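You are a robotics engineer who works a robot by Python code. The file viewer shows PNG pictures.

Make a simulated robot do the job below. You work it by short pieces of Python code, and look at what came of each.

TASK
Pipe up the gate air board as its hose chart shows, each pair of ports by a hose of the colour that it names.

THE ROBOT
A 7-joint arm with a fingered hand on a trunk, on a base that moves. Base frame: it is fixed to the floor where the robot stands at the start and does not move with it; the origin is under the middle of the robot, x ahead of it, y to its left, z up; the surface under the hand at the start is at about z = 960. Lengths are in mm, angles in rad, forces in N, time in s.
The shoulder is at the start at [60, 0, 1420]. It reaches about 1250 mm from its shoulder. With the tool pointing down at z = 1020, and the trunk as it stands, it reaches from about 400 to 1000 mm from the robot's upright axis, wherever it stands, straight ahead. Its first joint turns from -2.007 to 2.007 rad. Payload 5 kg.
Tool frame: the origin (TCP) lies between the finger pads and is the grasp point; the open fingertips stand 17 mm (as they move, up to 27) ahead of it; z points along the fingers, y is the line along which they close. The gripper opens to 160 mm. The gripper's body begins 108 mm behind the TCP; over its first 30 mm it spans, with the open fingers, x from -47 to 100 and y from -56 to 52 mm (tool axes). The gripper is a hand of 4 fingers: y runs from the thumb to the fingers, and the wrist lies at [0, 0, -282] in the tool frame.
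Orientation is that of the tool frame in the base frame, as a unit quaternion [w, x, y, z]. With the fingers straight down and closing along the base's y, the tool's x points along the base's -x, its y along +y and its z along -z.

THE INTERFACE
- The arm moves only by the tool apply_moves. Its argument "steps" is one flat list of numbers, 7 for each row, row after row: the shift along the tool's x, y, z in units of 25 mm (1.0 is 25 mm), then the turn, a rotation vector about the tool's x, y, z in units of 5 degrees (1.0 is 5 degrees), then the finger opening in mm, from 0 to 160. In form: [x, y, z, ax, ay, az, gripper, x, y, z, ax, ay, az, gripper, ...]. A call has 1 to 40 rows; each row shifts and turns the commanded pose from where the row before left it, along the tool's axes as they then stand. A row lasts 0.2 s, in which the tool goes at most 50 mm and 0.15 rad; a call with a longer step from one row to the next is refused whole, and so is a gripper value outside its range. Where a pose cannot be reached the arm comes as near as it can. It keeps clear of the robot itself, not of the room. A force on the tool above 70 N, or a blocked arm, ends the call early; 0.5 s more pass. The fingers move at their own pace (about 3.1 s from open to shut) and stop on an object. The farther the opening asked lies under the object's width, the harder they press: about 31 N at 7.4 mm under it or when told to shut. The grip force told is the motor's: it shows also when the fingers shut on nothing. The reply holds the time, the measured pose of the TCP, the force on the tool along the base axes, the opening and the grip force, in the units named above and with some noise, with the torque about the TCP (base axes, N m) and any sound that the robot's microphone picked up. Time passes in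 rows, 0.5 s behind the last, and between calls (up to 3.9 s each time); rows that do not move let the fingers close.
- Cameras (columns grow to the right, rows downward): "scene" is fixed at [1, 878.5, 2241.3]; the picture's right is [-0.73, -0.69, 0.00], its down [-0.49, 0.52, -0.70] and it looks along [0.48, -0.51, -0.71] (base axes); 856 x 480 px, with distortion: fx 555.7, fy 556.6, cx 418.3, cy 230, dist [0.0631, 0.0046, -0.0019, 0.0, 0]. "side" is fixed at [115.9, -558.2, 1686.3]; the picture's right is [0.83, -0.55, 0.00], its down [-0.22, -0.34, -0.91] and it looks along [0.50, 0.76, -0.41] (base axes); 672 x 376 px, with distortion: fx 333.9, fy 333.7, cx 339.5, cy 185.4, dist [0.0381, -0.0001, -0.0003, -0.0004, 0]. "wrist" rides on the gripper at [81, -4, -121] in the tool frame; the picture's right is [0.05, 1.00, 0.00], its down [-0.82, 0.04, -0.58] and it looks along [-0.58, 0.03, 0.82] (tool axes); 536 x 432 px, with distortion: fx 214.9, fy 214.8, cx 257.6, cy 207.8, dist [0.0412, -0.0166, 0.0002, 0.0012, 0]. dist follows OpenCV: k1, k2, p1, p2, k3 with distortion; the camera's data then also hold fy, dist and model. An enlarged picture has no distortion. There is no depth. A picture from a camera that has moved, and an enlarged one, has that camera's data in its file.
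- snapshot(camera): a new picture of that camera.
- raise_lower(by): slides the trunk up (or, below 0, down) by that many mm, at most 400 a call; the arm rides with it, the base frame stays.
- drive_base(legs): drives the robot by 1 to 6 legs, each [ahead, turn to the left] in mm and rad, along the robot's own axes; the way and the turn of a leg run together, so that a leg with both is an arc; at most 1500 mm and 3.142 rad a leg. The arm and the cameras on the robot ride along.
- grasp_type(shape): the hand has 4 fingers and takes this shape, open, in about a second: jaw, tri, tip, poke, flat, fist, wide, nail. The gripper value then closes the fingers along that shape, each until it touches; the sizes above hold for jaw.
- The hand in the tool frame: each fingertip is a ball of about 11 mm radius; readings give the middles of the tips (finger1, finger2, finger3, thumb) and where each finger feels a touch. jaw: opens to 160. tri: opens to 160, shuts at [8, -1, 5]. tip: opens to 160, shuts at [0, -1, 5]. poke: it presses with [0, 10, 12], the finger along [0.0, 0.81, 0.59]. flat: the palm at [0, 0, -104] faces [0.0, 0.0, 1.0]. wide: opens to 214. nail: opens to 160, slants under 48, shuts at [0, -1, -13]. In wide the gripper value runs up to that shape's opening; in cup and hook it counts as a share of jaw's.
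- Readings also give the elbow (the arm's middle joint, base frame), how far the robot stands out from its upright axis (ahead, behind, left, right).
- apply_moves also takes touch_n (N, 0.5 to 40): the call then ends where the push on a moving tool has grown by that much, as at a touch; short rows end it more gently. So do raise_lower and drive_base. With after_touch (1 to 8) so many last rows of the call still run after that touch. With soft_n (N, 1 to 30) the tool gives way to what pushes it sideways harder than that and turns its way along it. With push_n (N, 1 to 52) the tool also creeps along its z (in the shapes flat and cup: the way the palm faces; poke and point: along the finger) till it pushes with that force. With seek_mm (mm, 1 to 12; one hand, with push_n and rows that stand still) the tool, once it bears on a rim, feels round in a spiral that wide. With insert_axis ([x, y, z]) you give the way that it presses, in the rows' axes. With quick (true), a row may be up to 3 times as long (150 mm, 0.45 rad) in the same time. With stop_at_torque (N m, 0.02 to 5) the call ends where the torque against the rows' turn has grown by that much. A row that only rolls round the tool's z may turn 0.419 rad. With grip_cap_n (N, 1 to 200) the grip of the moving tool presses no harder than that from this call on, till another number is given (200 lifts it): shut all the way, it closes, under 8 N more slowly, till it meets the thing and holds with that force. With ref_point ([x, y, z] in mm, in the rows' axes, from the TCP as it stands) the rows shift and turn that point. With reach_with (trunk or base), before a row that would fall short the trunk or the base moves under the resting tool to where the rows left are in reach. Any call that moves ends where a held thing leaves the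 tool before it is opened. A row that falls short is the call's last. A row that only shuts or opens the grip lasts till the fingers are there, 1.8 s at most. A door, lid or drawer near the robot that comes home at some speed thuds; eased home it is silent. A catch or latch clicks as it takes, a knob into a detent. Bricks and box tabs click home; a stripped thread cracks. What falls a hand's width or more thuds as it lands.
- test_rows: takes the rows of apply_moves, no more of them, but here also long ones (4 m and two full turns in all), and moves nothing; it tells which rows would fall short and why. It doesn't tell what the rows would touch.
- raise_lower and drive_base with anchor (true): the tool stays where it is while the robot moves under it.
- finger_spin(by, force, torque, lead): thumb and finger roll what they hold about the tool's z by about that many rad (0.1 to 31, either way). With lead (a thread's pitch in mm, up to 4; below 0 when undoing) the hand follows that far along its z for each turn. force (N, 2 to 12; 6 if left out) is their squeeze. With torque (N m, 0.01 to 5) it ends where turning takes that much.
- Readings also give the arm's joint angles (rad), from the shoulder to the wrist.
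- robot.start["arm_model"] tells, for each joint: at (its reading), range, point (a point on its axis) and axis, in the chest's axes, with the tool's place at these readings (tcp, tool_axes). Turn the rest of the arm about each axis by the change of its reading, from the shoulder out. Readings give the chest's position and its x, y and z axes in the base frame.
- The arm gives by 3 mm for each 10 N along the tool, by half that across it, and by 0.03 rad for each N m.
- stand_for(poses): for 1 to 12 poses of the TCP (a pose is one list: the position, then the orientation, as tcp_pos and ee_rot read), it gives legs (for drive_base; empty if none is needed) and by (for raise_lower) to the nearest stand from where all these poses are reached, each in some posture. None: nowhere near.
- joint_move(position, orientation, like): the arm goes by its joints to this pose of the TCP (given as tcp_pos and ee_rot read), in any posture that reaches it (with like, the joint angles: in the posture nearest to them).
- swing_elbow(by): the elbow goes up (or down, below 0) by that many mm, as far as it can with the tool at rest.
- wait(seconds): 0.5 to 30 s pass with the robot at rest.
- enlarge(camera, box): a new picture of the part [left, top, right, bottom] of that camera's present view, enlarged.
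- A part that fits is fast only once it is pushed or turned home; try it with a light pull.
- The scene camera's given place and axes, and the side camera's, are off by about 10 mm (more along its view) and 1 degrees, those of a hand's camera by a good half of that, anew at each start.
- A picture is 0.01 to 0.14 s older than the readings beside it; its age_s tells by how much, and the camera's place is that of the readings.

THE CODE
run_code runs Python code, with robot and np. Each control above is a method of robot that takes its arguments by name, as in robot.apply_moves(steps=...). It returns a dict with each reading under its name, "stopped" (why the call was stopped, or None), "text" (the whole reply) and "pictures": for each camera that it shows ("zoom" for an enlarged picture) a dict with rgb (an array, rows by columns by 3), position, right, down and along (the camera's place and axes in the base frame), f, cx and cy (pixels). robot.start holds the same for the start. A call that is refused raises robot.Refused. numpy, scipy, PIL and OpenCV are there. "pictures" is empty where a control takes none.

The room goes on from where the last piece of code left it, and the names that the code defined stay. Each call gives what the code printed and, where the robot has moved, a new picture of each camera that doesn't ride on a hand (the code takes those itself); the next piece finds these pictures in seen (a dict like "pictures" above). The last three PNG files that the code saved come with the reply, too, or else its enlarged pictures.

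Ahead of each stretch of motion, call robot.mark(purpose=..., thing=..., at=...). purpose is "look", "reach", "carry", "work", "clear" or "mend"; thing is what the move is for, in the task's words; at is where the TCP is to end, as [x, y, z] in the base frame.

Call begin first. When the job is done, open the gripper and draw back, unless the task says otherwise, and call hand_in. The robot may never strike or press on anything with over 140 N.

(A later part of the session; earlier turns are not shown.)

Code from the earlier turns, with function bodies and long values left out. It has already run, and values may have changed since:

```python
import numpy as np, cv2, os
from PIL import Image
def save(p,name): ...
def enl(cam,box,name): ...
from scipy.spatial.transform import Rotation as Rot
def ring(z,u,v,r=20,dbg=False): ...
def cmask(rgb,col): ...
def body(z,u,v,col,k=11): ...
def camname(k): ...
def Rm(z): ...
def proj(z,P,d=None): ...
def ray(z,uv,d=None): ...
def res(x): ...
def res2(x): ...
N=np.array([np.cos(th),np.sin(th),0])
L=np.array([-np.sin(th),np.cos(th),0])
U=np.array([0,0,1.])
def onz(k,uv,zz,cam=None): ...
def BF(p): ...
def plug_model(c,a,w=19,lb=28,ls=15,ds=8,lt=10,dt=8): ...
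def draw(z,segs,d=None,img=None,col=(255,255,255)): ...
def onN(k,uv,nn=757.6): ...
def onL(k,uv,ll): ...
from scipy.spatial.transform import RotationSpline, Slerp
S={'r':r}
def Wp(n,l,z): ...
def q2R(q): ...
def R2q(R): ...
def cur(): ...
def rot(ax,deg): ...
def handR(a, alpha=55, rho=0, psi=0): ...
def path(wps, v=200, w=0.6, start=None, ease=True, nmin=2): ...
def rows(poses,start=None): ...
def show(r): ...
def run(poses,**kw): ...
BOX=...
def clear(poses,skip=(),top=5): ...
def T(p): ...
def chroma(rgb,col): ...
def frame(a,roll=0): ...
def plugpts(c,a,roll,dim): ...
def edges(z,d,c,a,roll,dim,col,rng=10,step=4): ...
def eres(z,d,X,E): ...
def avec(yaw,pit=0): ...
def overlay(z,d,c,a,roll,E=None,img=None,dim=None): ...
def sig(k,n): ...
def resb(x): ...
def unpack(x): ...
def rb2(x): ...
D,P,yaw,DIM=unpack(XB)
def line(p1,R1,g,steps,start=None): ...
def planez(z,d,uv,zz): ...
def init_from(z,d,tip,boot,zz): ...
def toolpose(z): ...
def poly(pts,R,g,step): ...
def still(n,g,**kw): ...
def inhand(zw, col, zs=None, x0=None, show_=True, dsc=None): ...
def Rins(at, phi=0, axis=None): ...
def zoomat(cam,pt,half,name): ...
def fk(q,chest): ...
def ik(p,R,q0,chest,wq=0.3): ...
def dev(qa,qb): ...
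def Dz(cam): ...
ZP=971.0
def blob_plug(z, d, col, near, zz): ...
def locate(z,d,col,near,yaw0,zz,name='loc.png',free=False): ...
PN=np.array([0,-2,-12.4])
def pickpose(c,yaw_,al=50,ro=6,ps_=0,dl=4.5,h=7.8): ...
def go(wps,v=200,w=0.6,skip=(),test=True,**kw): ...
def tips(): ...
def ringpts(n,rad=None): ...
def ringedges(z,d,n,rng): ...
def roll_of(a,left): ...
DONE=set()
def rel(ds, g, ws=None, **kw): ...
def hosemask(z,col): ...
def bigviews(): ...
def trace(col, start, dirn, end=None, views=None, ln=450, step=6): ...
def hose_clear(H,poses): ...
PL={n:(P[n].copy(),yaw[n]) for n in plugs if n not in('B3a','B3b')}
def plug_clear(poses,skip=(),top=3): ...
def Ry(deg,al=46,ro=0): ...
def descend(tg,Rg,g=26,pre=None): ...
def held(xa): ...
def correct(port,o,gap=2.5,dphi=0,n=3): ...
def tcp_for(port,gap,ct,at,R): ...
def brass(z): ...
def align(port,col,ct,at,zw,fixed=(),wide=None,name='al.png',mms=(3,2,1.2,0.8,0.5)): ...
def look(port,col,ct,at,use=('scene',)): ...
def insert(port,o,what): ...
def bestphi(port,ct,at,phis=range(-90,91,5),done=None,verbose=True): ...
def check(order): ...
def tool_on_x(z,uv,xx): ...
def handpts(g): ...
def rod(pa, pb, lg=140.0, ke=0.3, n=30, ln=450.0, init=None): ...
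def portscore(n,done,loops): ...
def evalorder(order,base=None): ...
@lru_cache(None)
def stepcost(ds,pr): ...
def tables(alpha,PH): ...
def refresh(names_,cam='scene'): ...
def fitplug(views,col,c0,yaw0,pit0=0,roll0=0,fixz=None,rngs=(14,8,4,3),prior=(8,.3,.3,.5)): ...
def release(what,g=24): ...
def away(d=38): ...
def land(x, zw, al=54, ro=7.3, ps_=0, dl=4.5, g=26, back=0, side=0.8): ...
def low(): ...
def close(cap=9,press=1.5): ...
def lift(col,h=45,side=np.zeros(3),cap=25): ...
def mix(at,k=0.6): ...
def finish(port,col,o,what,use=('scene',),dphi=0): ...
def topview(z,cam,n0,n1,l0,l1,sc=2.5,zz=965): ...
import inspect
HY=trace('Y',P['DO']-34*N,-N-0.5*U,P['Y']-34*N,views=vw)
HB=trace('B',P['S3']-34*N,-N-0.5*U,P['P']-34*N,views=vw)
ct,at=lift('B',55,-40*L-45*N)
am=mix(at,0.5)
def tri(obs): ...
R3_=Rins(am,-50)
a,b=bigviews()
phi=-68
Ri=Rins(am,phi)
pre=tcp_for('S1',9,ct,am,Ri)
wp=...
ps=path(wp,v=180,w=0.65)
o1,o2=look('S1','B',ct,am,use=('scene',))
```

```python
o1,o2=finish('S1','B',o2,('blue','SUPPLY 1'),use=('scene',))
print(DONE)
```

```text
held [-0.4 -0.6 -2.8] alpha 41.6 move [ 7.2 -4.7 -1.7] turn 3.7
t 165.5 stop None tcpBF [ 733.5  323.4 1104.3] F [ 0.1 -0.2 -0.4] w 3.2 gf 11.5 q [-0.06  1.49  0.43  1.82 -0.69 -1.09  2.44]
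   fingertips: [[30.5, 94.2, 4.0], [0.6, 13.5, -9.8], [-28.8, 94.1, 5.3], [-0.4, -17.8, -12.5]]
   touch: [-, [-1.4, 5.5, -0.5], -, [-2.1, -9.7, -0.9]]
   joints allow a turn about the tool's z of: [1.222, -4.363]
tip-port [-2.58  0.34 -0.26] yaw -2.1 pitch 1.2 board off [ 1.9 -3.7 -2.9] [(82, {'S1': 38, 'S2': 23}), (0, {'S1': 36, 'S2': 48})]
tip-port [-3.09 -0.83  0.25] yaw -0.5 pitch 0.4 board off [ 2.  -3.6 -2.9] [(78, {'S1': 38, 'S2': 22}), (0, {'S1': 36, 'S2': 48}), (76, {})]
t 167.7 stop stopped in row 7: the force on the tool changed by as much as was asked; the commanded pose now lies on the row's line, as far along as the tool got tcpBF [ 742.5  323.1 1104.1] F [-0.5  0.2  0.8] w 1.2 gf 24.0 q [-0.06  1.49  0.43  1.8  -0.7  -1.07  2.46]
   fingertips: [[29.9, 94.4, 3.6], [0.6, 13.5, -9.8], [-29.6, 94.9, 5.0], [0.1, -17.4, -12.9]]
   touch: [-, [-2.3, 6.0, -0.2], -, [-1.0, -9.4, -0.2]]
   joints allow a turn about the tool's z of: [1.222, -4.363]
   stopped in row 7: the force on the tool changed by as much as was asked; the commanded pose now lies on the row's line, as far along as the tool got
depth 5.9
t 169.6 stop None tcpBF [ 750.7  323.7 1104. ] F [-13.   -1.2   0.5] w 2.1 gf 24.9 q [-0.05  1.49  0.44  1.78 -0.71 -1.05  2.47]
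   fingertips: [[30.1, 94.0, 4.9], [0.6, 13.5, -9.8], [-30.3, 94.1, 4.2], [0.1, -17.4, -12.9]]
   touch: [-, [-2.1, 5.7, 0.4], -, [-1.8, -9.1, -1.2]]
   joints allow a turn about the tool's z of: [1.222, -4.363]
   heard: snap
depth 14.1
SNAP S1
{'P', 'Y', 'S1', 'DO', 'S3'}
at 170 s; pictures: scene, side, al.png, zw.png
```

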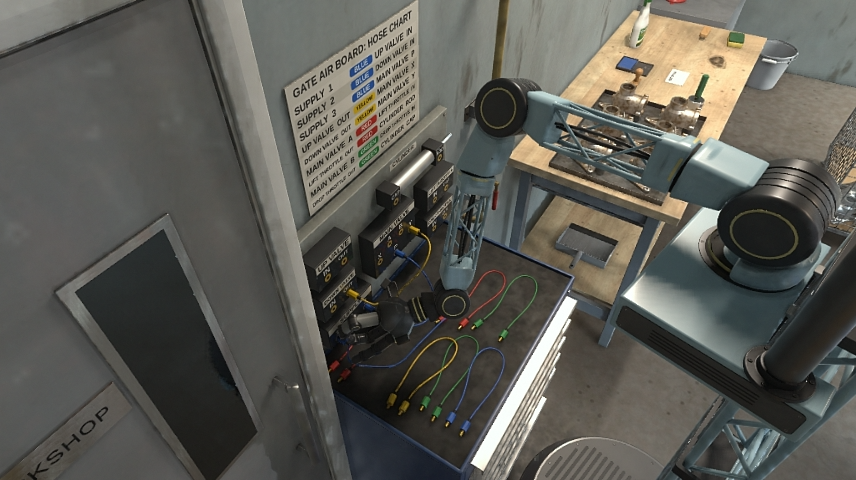

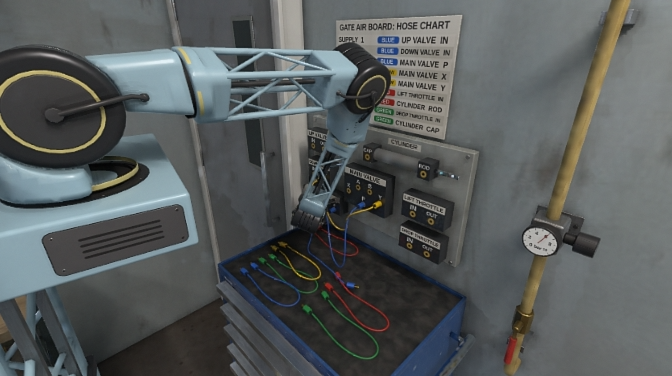

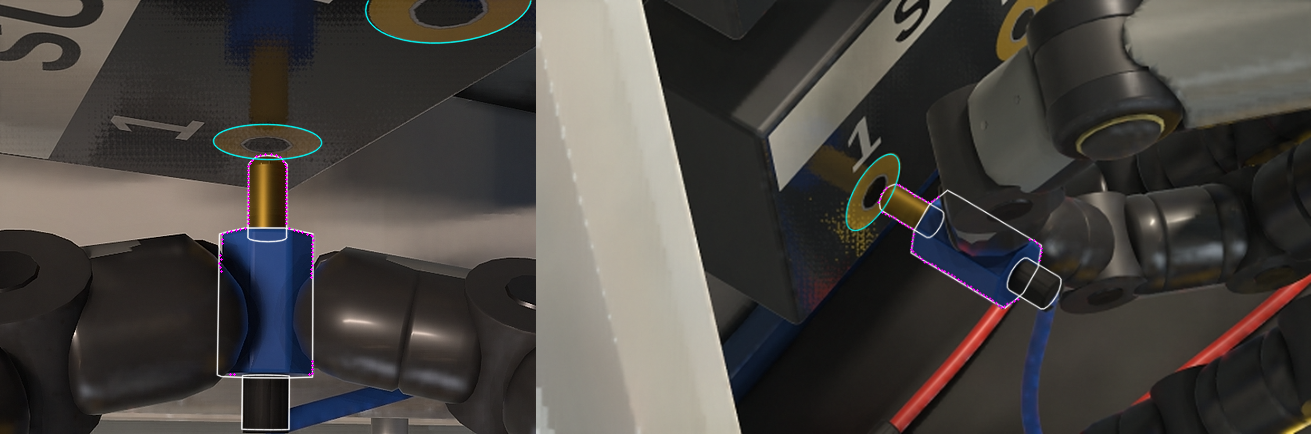

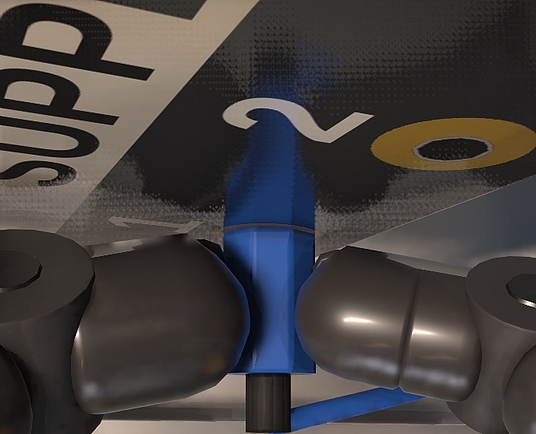

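```python
zd=zoomat('side',Wp(620,0,971),36,'zd')
x=locate(zd,D['side'],'B',Wp(625,-5,971),None,ZP)
a,b=bigviews(); save(a,'a.png')
```

```text
plug [ 6.204e+02 -1.000e-01  9.710e+02] yaw 295.7 pitch 0.2 roll -3.9 inl 71 71
at 170 s; pictures: zd.png, loc.png, a.png
```

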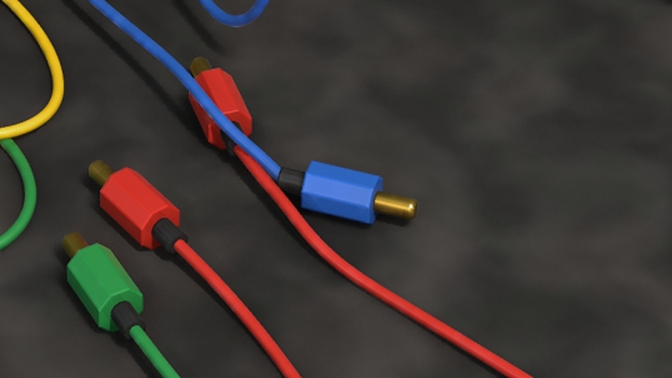

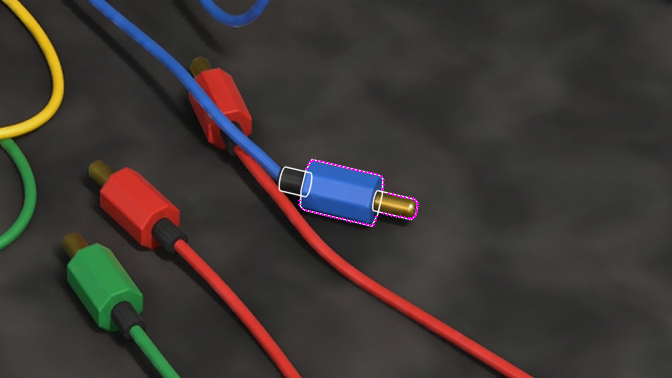

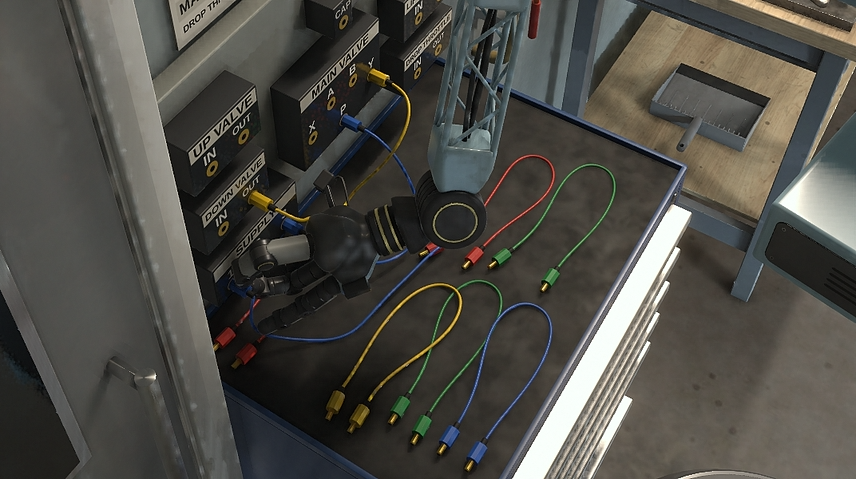

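```python
PL['B2a']=(x[:3],x[3]); xB=x.copy()
xr=locate(zd,D['side'],'R',Wp(622,55,971),np.radians(75),ZP,name=None); PL['R2a']=(xr[:3],xr[3])
xr=locate(zd,D['side'],'R',Wp(566,42,971),np.radians(82),ZP,name=None); print(BF(PL['R2b'][0]))
im=topview(zd,'side',560,670,-70,90,sc=6,zz=965)
Image.fromarray(im).save('tv.png')
print(PN)
```

```text
plug [621.8  59.5 971. ] yaw 63.4 pitch 0.0 roll -0.9 inl 39 47
plug [566.7  42.2 971. ] yaw 82.7 pitch 0.1 roll -7.1 inl 58 61
[566.   41.7 971.1]
[  0.   -2.  -12.4]
at 170 s; pictures: tv.png
```

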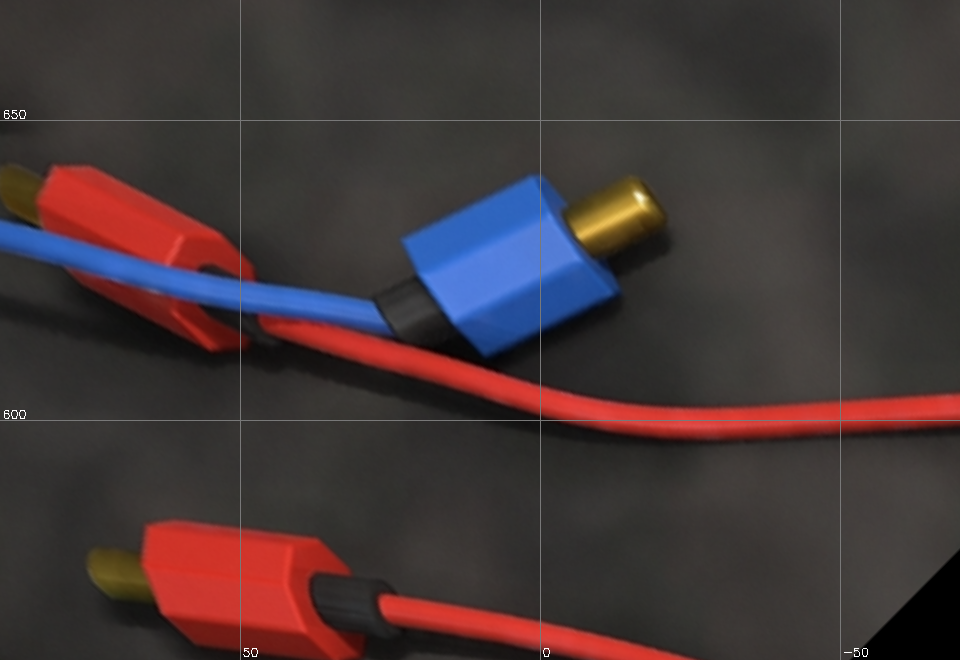

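```python
for al,ro in ((52,6.9),(48,6.2)):
  for ps_ in (0,-10,-18,-24):
    tg,Rg=pickpose(xB[:3],xB[3],al=al,ro=ro,ps_=ps_,dl=5.5); ps=[(tg,Rg,24)]
    f3=BF(tg+Rg@np.array([-30,125,-15]))
    print(al,ps_,plug_clear(ps,skip=('B2a',)),hose_clear(HB,ps)[:2],hose_clear(HY,ps)[:1],f3)
```

```text
52 0 [((11.4, 0), ('f3', 'G2a')), ((22.4, 0), ('th', 'R2a')), ((23.8, 0), ('f2', 'R2b'))] [((0, 0, 50), 'palm'), ((3, 0, 42), 'th')] [((21, 0, 45), 'palm')] [493.1 -32.5 969.2]
52 -10 [((14.0, 0), ('f3', 'G2a')), ((16.7, 0), ('th', 'R2a')), ((28.7, 0), ('f2', 'G2a'))] [((-5, 0, 40), 'th'), ((7, 0, 50), 'palm')] [((35, 0, 44), 'palm')] [501.5 -53.7 969.2]
52 -18 [((9.1, 0), ('th', 'R2a')), ((16.9, 0), ('f3', 'G2a')), ((31.7, 0), ('nail', 'R2a'))] [((-5, 0, 39), 'th'), ((15, 0, 49), 'palm')] [((49, 0, 44), 'palm')] [510.8 -69.3 969.2]
52 -24 [((3.7, 0), ('th', 'R2a')), ((20.0, 0), ('f3', 'G2a')), ((30.3, 0), ('nail', 'R2a'))] [((-13, 0, 39), 'th'), ((22, 0, 49), 'palm')] [((60, 0, 44), 'palm')] [519.1 -80.1 969.2]
48 0 [((13.0, 0), ('f3', 'G2a')), ((22.5, 0), ('th', 'R2a')), ((24.4, 0), ('f2', 'R2b'))] [((-7, 0, 51), 'palm'), ((2, 0, 43), 'th')] [((20, 0, 46), 'palm')] [492.7 -31.1 969.1]
48 -10 [((16.4, 0), ('f3', 'G2a')), ((17.6, 0), ('th', 'R2a')), ((30.8, 0), ('f2', 'G2a'))] [((-5, 0, 42), 'th'), ((2, 0, 51), 'palm')] [((33, 0, 45), 'palm')] [500.8 -52.3 969.1]
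48 -18 [((10.7, 0), ('th', 'R2a')), ((20.5, 0), ('f3', 'G2a')), ((30.8, 0), ('nail', 'R2a'))] [((-3, 0, 41), 'th'), ((10, 0, 50), 'palm')] [((46, 0, 45), 'palm')] [509.9 -68.1 969.1]
48 -24 [((5.1, 0), ('th', 'R2a')), ((23.5, 0), ('f3', 'G2a')), ((29.4, 0), ('nail', 'R2a'))] [((-11, 0, 40), 'th'), ((17, 0, 50), 'palm')] [((56, 0, 45), 'palm')] [518.1 -79.  969.1]
at 170 s; pictures: none, as the robot has not moved
```

```python
tg,Rg=pickpose(xB[:3],xB[3],al=52,ro=6.9,ps_=-10,dl=5.5)
p_,R_=cur(); print(plug_clear([(p_,R_,24)],skip=('S1',))); clear([(p_,R_,24)])
pa,Ra=away(42)
def slerpR(A,B,k): return Slerp([0,1],Rot.from_matrix(np.array([A,B])))(k).as_matrix()
wp=[(pa,Ra,24),(Wp(610,270,1140),slerpR(Ra,Rg,0.15),24),(Wp(560,110,1095),slerpR(Ra,Rg,0.65),24),(tg+42*U-25*N-5*L,Rg,24),(tg+24*U,Rg,24)]
ps=path(wp,v=190,w=0.7); print(len(ps),hose_clear(HY,ps[4:]),hose_clear(HB,ps[4:]),plug_clear(ps,skip=('S1','B2a'))); clear(ps)
print(robot.test_rows(steps=rows(ps))['text'][:200])
```

```text
[((11.9, 0), ('f1', 'S3')), ((14.0, 0), ('palm', 'S3')), ((31.8, 0), ('f3', 'R1b'))]
[((1.2, 0), ('nail', 'SUP')), ((4.6, 0), ('th', 'SUP')), ((5.2, 0), ('f2', 'SUP')), ((8.2, 0), ('cam', 'SUP')), ((14.9, 0), ('f3', 'tray'))]
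18 [((26, 0, 34), 'f1'), ((30, 2, 22), 'nail'), ((32, 1, 24), 'f2'), ((32, 13, 46), 'palm')] [((-11, 11, 46), 'th'), ((10, 13, 53), 'palm'), ((37, 0, 21), 'f1'), ((39, 13, 59), 'cam')] [((14.9, 0), ('f1', 'S3')), ((25.9, 0), ('palm', 'S3')), ((27.3, 17), ('th', 'R2a'))]
[((10.6, 0), ('nail', 'SUP')), ((14.0, 0), ('th', 'SUP')), ((14.2, 0), ('f2', 'SUP')), ((19.1, 0), ('cam', 'MAIN')), ((19.4, 0), ('cam', 'SUP'))]
every row is in reach
fingertips at the last pose, as now bent (base frame): [[570.0, 37.0, 1025.0], [602.0, 115.0, 1001.0], [539.0, 58.0, 978.0], [621.0, 138.0, 999.0]]
at 170 s; pictures: scene, side
```

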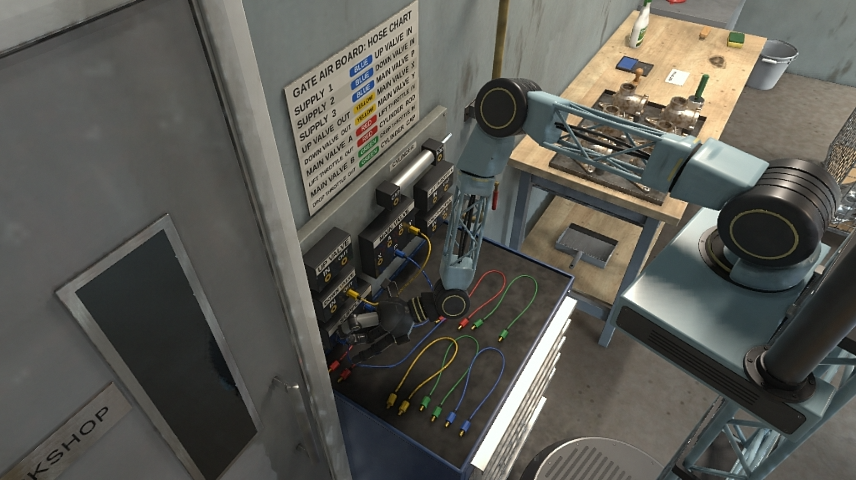

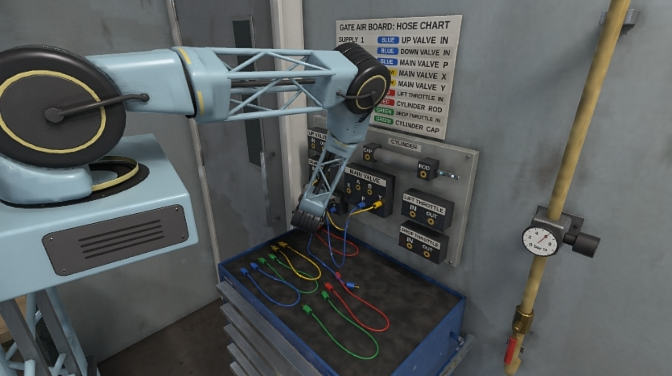

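```python
release('blue plug in SUPPLY 1')
pa,Ra=away(42)
robot.mark(purpose='reach',thing='other plug of the blue hose',at=tg.round().tolist())
wp=[(pa+8*U,Ra,24),(Wp(610,270,1150),slerpR(Ra,Rg,0.15),24),(Wp(555,110,1095),slerpR(Ra,Rg,0.65),24),(tg+40*U-28*N-5*L,Rg,24),(tg+24*U,Rg,24)]
go(wp,v=190,w=0.7)
zw=enl('wrist',[170,125,360,275],'zw'); x=locate(zw,D['wrist'],'B',xB[:3],xB[3],970.5)
a,b=bigviews(); save(a,'a.png')
```

```text
t 171.5 stop None tcpBF [ 750.5  323.2 1102.9] F [-0.9  1.  -0.2] w 24.4 gf 0.1 q [-0.05  1.49  0.44  1.78 -0.71 -1.05  2.47]
   fingertips: [[29.7, 128.7, -19.6], [-0.6, 22.5, -12.0], [-30.2, 124.1, -14.8], [-0.5, -24.5, -13.5]]
   joints allow a turn about the tool's z of: [1.222, -4.363]
[((10.1, 0), ('nail', 'SUP')), ((13.5, 0), ('th', 'SUP')), ((13.8, 0), ('f2', 'SUP'))]
t 176.1 stop None tcpBF [620.5  -6.5 994.1] F [-0.2 -0.3 -0.6] w 24.3 gf 0.0 q [-0.28  1.5   0.33  1.81  1.17 -1.28  1.44]
   fingertips: [[30.0, 124.8, -14.0], [-0.6, 22.5, -12.0], [-29.8, 124.9, -15.2], [-0.5, -24.5, -13.5]]
   joints allow a turn about the tool's z of: [1.92, -4.538]
   err [-0.8 -1.7  1.6] [-0.31  0.03  0.03]
plug [621.2  -2.6 970.4] yaw 296.3 pitch -0.1 roll -0.5 inl 79 79
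at 176 s; pictures: scene, side, zw.png, loc.png, a.png
```

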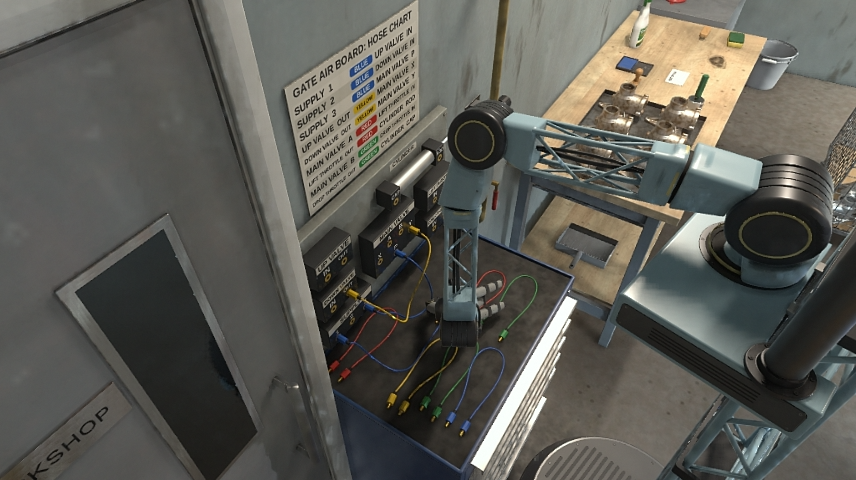

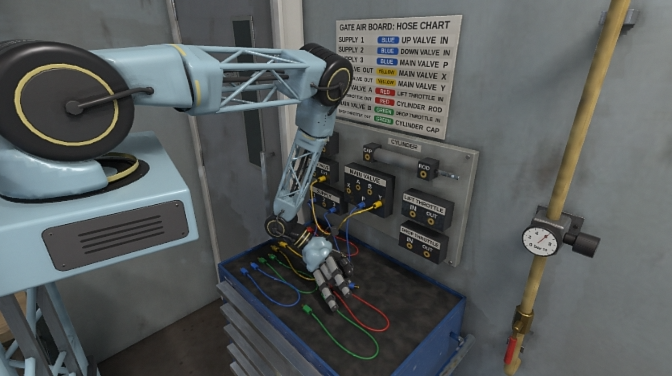

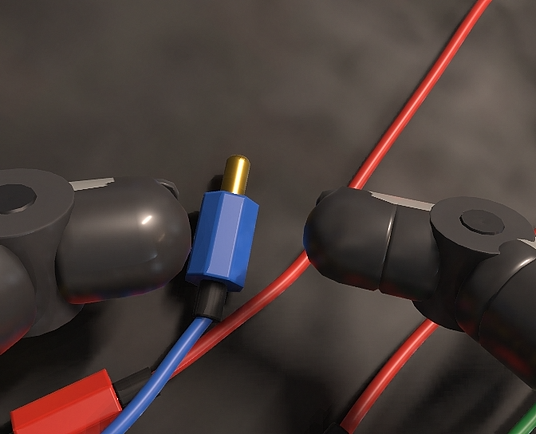

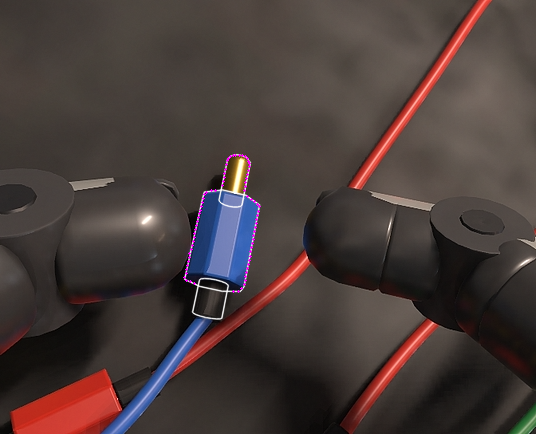

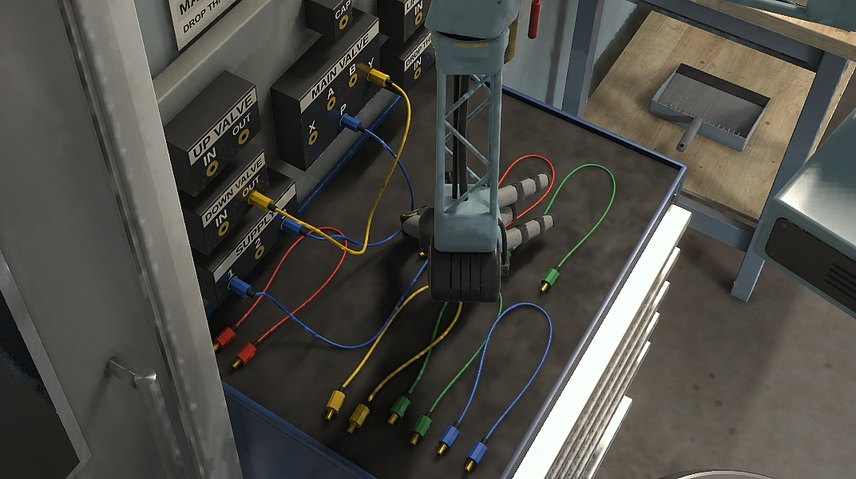

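```python
land(x,zw,al=52,ro=6.9,ps_=-10,dl=5.0,side=2.8,g=24)
print(low())
if low()<978: close(); del PL['B2a']
zw=enl('wrist',[170,125,360,275],'zw')
```

```text
shift [ 4.8 -2.2  0. ] h 25.1 turn 0.0
t 178.7 stop stopped in row 9: the force on the tool changed by as much as was asked; the commanded pose now lies on the row's line, as far along as the tool got tcpBF [624.7  -6.3 968.1] F [-0.4  0.9  2.6] w 24.3 gf 0.1 q [-0.29  1.55  0.32  1.75  1.16 -1.27  1.43]
   fingertips: [[30.0, 124.8, -14.0], [-0.6, 22.5, -12.0], [-29.8, 124.9, -15.2], [-0.5, -24.5, -13.5]]
   touch: [-, -, [-37.5, 123.8, -10.9], [-8.1, -25.8, -2.2]]
   joints allow a turn about the tool's z of: [1.92, -4.538]
   stopped in row 9: the force on the tool changed by as much as was asked; the commanded pose now lies on the row's line, as far along as the tool got
tips [[531.9, -82.4, 1015.9], [601.5, -10.9, 977.8], [505.0, -55.3, 969.8], [638.8, 17.4, 972.9]]
975.3193136618861
t 180.8 stop None tcpBF [622.6  -6.  967.4] F [-1.6  0.2  5.7] w 9.6 gf 9.2 q [-0.29  1.55  0.32  1.74  1.17 -1.26  1.41]
   mean force: [-0.86, -0.32, 4.48]
   fingertips: [[30.1, 101.8, 2.0], [0.3, 13.7, -11.6], [-30.1, 122.4, -12.5], [-0.1, -19.3, -15.1]]
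   touch: [-, [-1.6, 6.9, -5.5], [-36.7, 120.7, -8.1], [-2.6, -8.8, -9.7]]
   joints allow a turn about the tool's z of: [1.92, -4.538]
tips [[554.9, -79.3, 1003.9], [607.2, -6.0, 976.6], [505.7, -54.8, 968.7], [632.2, 15.6, 973.9]]
at 181 s; pictures: scene, side, zw.png
```

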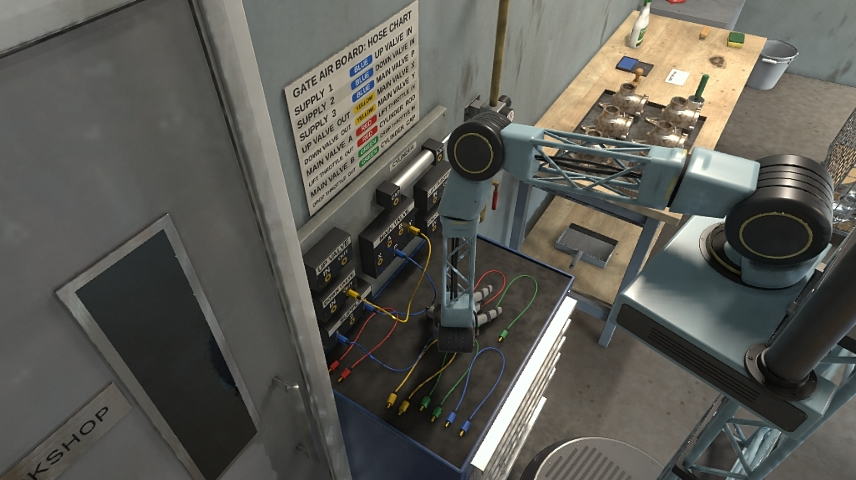

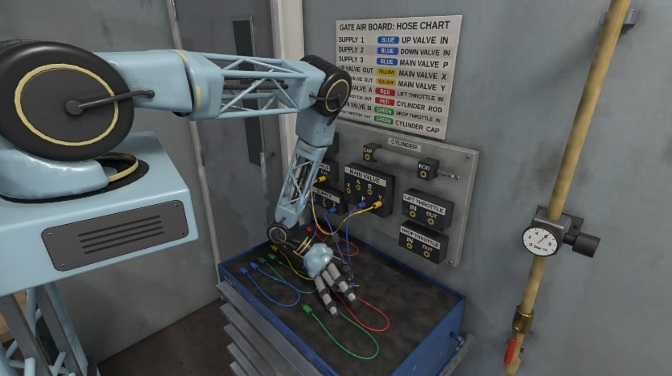

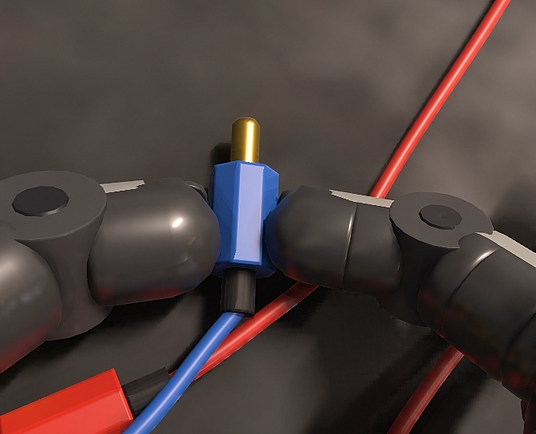

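```python
robot.mark(purpose='carry',thing='blue hose plug to UP VALVE IN',at=(P['UI']-30*N).round().tolist())
ct,at=lift('B',60,-45*N+10*L)
am=mix(at,0.5); bestphi('UI',ct,am,phis=range(25,80,5))
phi=48; Ri=Rins(am,phi); pre=tcp_for('UI',9,ct,am,Ri); p_,R_=cur()
wp=[(Wp(560,80,1130),slerpR(R_,Ri,0.3),0),(Wp(600,260,1290),slerpR(R_,Ri,0.85),0),(pre-35*N,Ri,0),(pre,Ri,0)]
ps=path(wp,v=180,w=0.65); print(len(ps),hose_clear(HY,ps),plug_clear(ps)); clear(ps)
print(robot.test_rows(steps=rows(ps))['text'][:300])
```

```text
t 182.3 stop None tcpBF [ 577.1    1.9 1026. ] F [-0.7 -0.1 -0.1] w 6.5 gf 11.0 q [-0.3   1.45  0.35  1.94  1.18 -1.32  1.52]
   fingertips: [[30.3, 92.9, 5.0], [-0.4, 14.0, -10.7], [-30.1, 95.8, 3.2], [-0.2, -17.8, -14.3]]
   touch: [-, [-0.8, 6.7, -3.4], -, [-3.3, -8.7, -5.9]]
   joints allow a turn about the tool's z of: [1.92, -4.712]
in hand c [ 0.9  0.2 -2.2] alpha 50.6 side 0.5 sd [0.  0.1 0.2] [0.1 0.4] off [0. 0. 0.] n 107 0
UI 35:2f1/UP 40:8 45:13 50:17 55:18 60:19 65:19 70:18 75:17
17 [((48, 5, 23), 'th'), ((69, 0, 49), 'palm'), ((83, 0, 60), 'cam'), ((88, 4, 52), 'nail')] [((53.8, 0), ('th', 'R2a')), ((55.3, 0), ('nail', 'R2b')), ((56.4, 0), ('th', 'R2b'))]
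[((14.5, 16), ('f1', 'UP')), ((25.9, 16), ('nail', 'UP')), ((29.4, 16), ('f2', 'UP')), ((29.5, 16), ('th', 'UP')), ((38.8, 16), ('f3', 'UP'))]
every row is in reach
fingertips at the last pose, as now bent (base frame): [[686.0, 413.0, 1405.0], [646.0, 452.0, 1339.0], [651.0, 373.0, 1379.0], [640.0, 474.0, 1317.0]]
at 182 s; pictures: scene, side, ih.png
```

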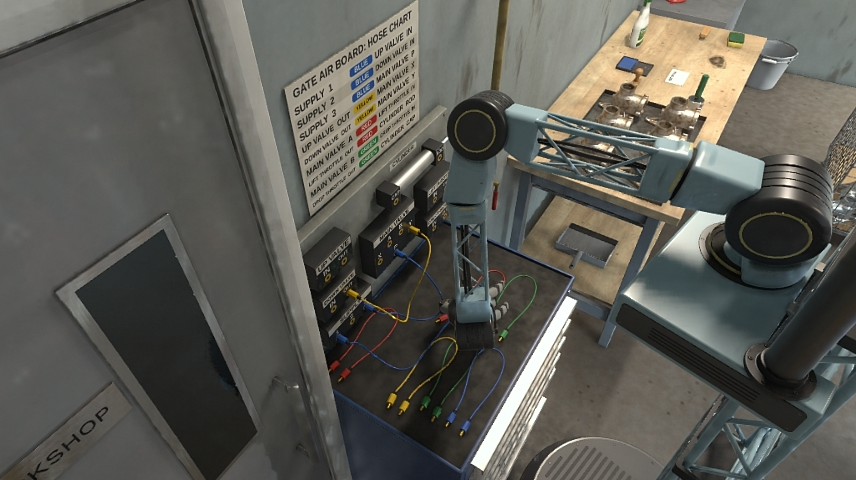

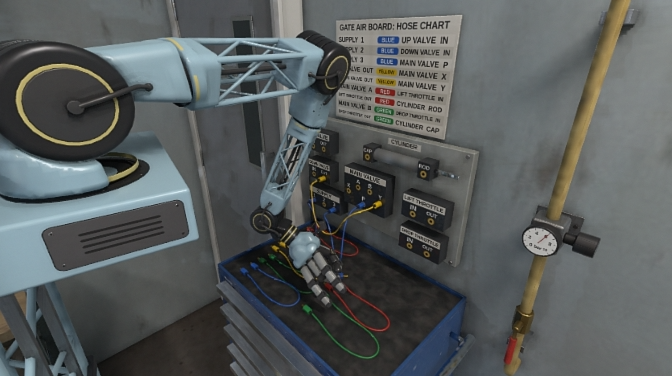

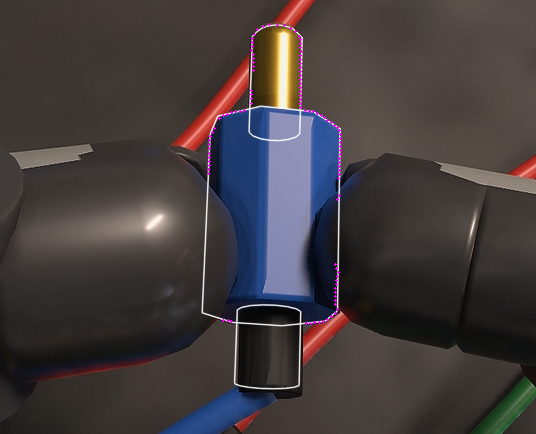

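```python
go(wp,v=190,w=0.65)
o1,o2=look('UI','B',ct,am,use=('side',))
```

```text
[((14.5, 15), ('f1', 'UP')), ((25.9, 15), ('nail', 'UP')), ((29.4, 15), ('f2', 'UP'))]
t 186.1 stop None tcpBF [ 729.4  321.9 1323. ] F [-0.3 -0.6 -0.4] w 5.7 gf 11.3 q [-0.62  1.06  0.51  1.72  1.39 -1.44  0.07]
   fingertips: [[30.3, 92.9, 5.0], [-0.4, 14.0, -10.7], [-30.7, 92.8, 5.1], [-0.2, -17.8, -14.3]]
   touch: [-, [-0.2, 7.2, -2.6], -, [-3.2, -8.4, -4.5]]
   joints allow a turn about the tool's z of: [2.967, -2.967]
   err [ 2.8  1.9 -0.5] [ 0.06  0.06 -0.51]
tip-port [-6.35 -1.81 -3.04] yaw -1.8 pitch -2.0 board off [ 2.4  2.6 -1.4] [(79, {'UI': 48, 'UO': 48}), (0, {'UI': 48, 'UO': 48})]
tip-port [-5.87 -3.53 -4.47] yaw -3.0 pitch -2.8 board off [ 2.1  3.  -0.9] [(78, {'UI': 48, 'UO': 48}), (0, {'UI': 48, 'UO': 48}), (46, {})]
at 186 s; pictures: scene, side, al.png
```

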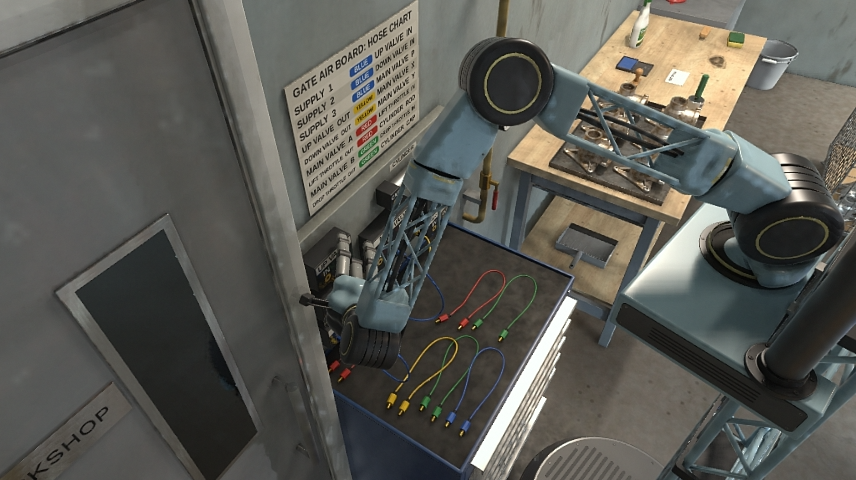

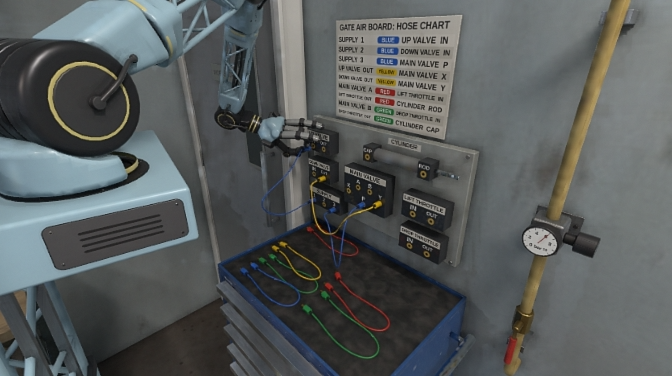

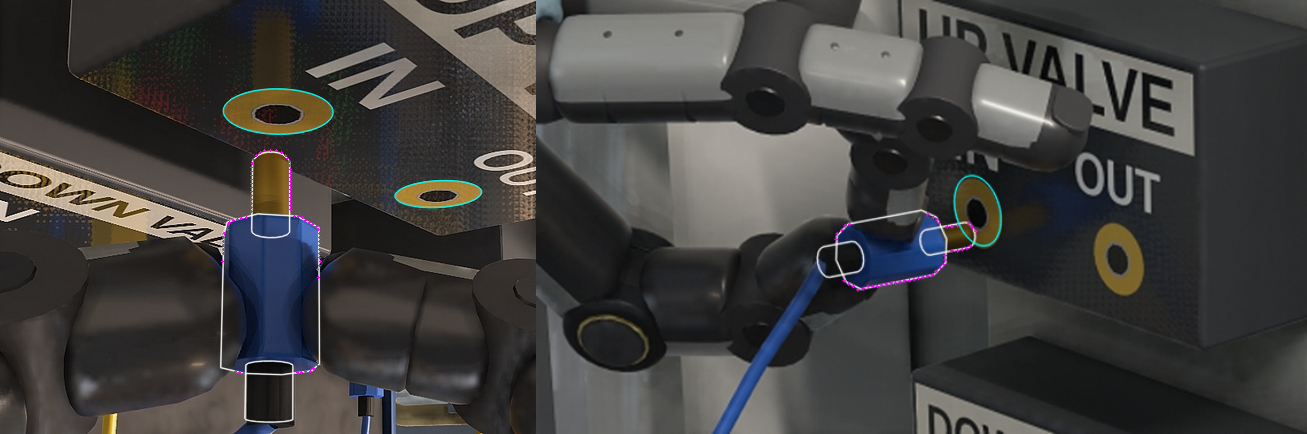

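```python
o1,o2=finish('UI','B',o2,('blue','UP VALVE IN'),use=('side',))
print(DONE)
```

```text
held [ 1.2  0.  -2.6] alpha 49.5 move [3.  2.2 3.3] turn 4.0
t 187.5 stop None tcpBF [ 733.   323.6 1327.4] F [-0.1 -0.7 -0.2] w 5.7 gf 11.5 q [-0.63  1.05  0.49  1.76  1.32 -1.43  0.12]
   fingertips: [[29.6, 94.4, 4.3], [0.0, 13.8, -10.2], [-30.3, 92.9, 3.8], [-0.2, -17.8, -14.3]]
   touch: [-, [-1.3, 6.8, -2.9], -, [-3.3, -9.4, -5.4]]
   joints allow a turn about the tool's z of: [3.142, -3.142]
tip-port [-3.98  2.33  2.84] yaw 0.9 pitch 0.7 board off [ 3.5  1.9 -1.6] [(72, {'UI': 43}), (0, {'UI': 43})]
tip-port [-3.74  1.94  2.54] yaw 0.9 pitch 0.9 board off [ 3.3  2.2 -1.3] [(72, {'UI': 43}), (0, {'UI': 43}), (5, {})]
NOT INSERTED
{'P', 'Y', 'S1', 'DO', 'S3'}
at 188 s; pictures: scene, side, al.png
```

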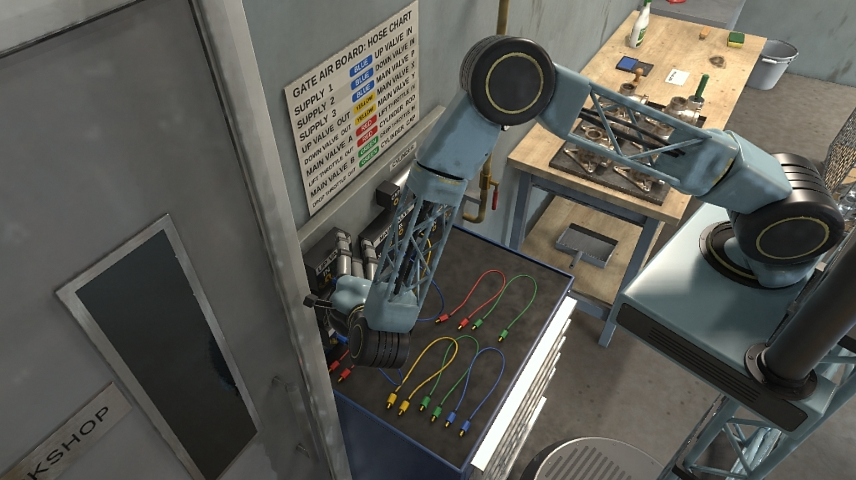

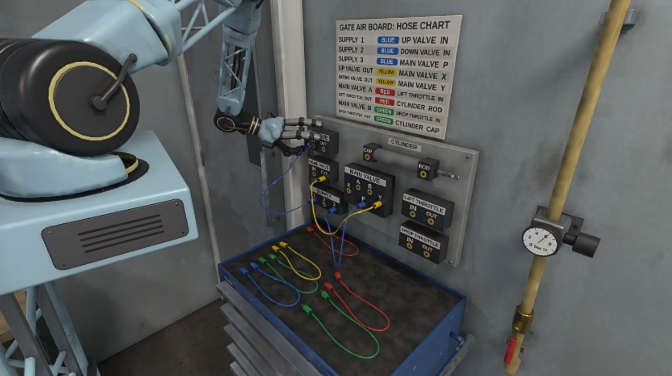

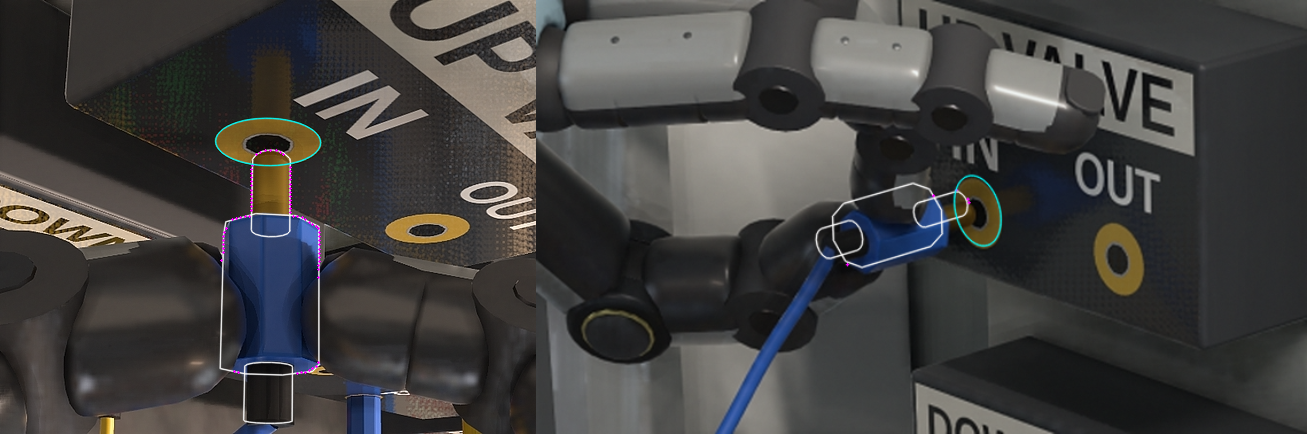

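```python
src=inspect.getsource(align)
src=src.replace("        V=[]\n","""        V=[]
        if it==2 and fixed:
            ray=P[port]-np.array(zw['position']); ray/=np.linalg.norm(ray); cand=[]
            for s_ in np.arange(-7,7.1,0.7):
                sc=0
                for z,d in fixed:
                    f_=z['f']/np.linalg.norm(P[port]-z['position']); c_=x[:3]+s_*ray
                    E=edges(z,d,c_,avec(x[3],x[4]),x[5],DIM,col,max(1.5*f_,2.5))
                    if len(E): sc+=np.exp(-(eres(z,d,plugpts(c_,avec(x[3],x[4]),x[5],DIM),E)/(1.0*f_))**2).sum()
                cand.append((sc-0.05*s_**2,s_))
            sc,s_=max(cand)
            if sc>12: x=x.copy(); x[:3]+=s_*ray; x[6:9]+=Rc@(s_*ray); print('ray shift %.1f score %.0f'%(s_,sc))
""",1)
exec(src,globals()); ALIGN_SRC=src
ct,at=held(o2[2])
o1,o2=look('UI','B',ct,at,use=('side',))
```

```text
tip-port [-4.09  2.53  3.02] yaw 0.9 pitch 0.8 board off [ 3.6  1.8 -1.7] [(73, {'UI': 43}), (0, {'UI': 43})]
ray shift 4.2 score 39
tip-port [-2.7  -0.61  0.34] yaw -0.5 pitch -0.3 board off [ 2.7  3.1 -0.6] [(70, {'UI': 43}), (0, {'UI': 43}), (46, {})]
at 188 s; pictures: al.png
```

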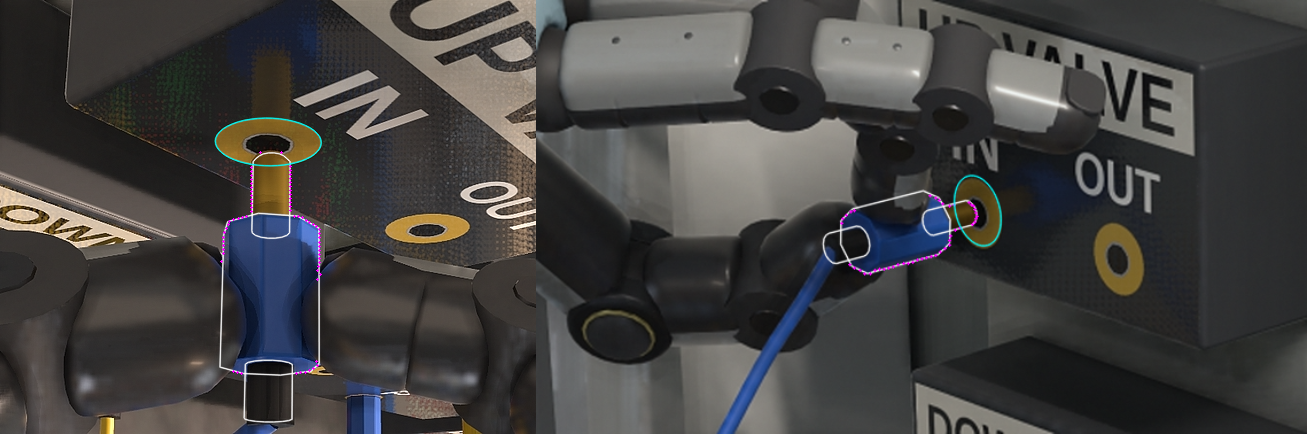

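```python
src=ALIGN_SRC.replace("    ims=[]\n","    S['nfix']=sum(len(v[2]) for v in V if v[1] is not None); ims=[]\n",1); exec(src,globals()); ALIGN_SRC=src
def finish(port,col,o,what,use=('scene',),dphi=0):
    ct,at=correct(port,o,gap=3,dphi=dphi)
    o1,o2=look(port,col,ct,at,use=use)
    ang=np.degrees(np.arccos(o2[1]@N)); ok=S['nfix']>=35 or np.linalg.norm((o1[0]-o2[0])[1:])<1.0
    if np.linalg.norm(o2[0][1:])>3 or ang>2.5 or not ok or not -6<o2[0][0]<-0.8: print('NOT INSERTED'); return o1,o2
    insert(port,o2,what); return o1,o2
insert('UI',o2,('blue','UP VALVE IN'))
```

```text
t 189.6 stop None tcpBF [ 741.9  323.3 1326.9] F [-2.5 -0.2 -0.6] w 5.7 gf 24.8 q [-0.62  1.06  0.48  1.74  1.32 -1.42  0.1 ]
   fingertips: [[30.3, 95.4, 5.2], [0.3, 14.6, -11.0], [-30.3, 92.9, 3.8], [-0.2, -17.8, -14.3]]
   touch: [-, [0.0, 6.7, -3.2], -, [-4.6, -9.1, -3.7]]
   joints allow a turn about the tool's z of: [3.142, -3.142]
depth 6.2
t 191.2 stop None tcpBF [ 751.9  324.1 1326.4] F [-16.8  -2.1  -1.6] w 5.4 gf 25.3 q [-0.62  1.07  0.48  1.72  1.3  -1.41  0.09]
   fingertips: [[30.3, 95.4, 5.2], [0.3, 14.6, -11.0], [-30.3, 92.9, 3.8], [-0.2, -17.8, -14.3]]
   touch: [-, [-1.0, 7.4, -3.4], -, [-3.2, -9.1, -3.4]]
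   joints allow a turn about the tool's z of: [3.316, -2.967]
   heard: snap
depth 16.2
SNAP UI
at 191 s; pictures: scene, side, zw.png
```

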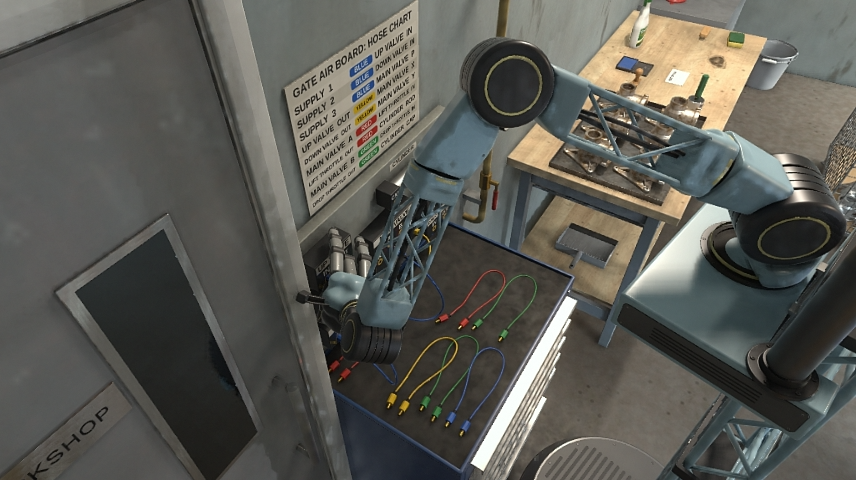

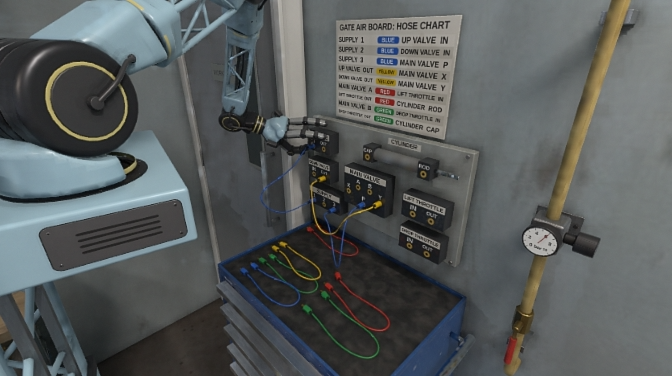

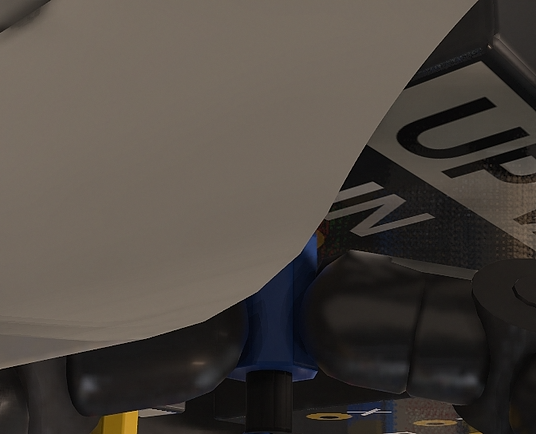

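```python
p_,R_=cur(); cam=p_+R_@np.array([81,-4,-121]); print(BF(cam)); print({k:v for k,v in BOX.items()})
z=robot.snapshot(camera='wrist')['pictures']['wrist']; save(z,'w.png')
za=zoomat('scene',cam,70,'zs'); zb=zoomat('side',cam,55,'zd')
```

```text
[ 710.9  430.5 1417. ]
{'UP': (757.6, 803, 237, 355, 1310, 1382), 'DOWN': (757.6, 803, 237, 355, 1200, 1272), 'SUP': (757.6, 803, 188, 355, 1090, 1162), 'MAIN': (757.6, 803, -12, 165, 1160, 1292), 'CYL': (757.6, 803, -206, 86, 1332, 1381), 'LIFT': (757.6, 803, -212, -74, 1200, 1272), 'DROP': (757.6, 803, -212, -74, 1090, 1162), 'plate': (802, 830, -247, 390, 1070, 1422), 'wall': (828, 900, -900, 900, 0, 2500), 'frame': (790, 900, 410, 520, 0, 2500), 'tray': (365, 824, -280, 390, 0, 960), 'rimB': (818, 828, -280, 395, 0, 976), 'rimF': (365, 378, -280, 390, 0, 976), 'rimL': (365, 824, 383, 395, 0, 976), 'rimR': (365, 824, -280, -266, 0, 976)}
at 191 s; pictures: w.png, zs.png, zd.png
```

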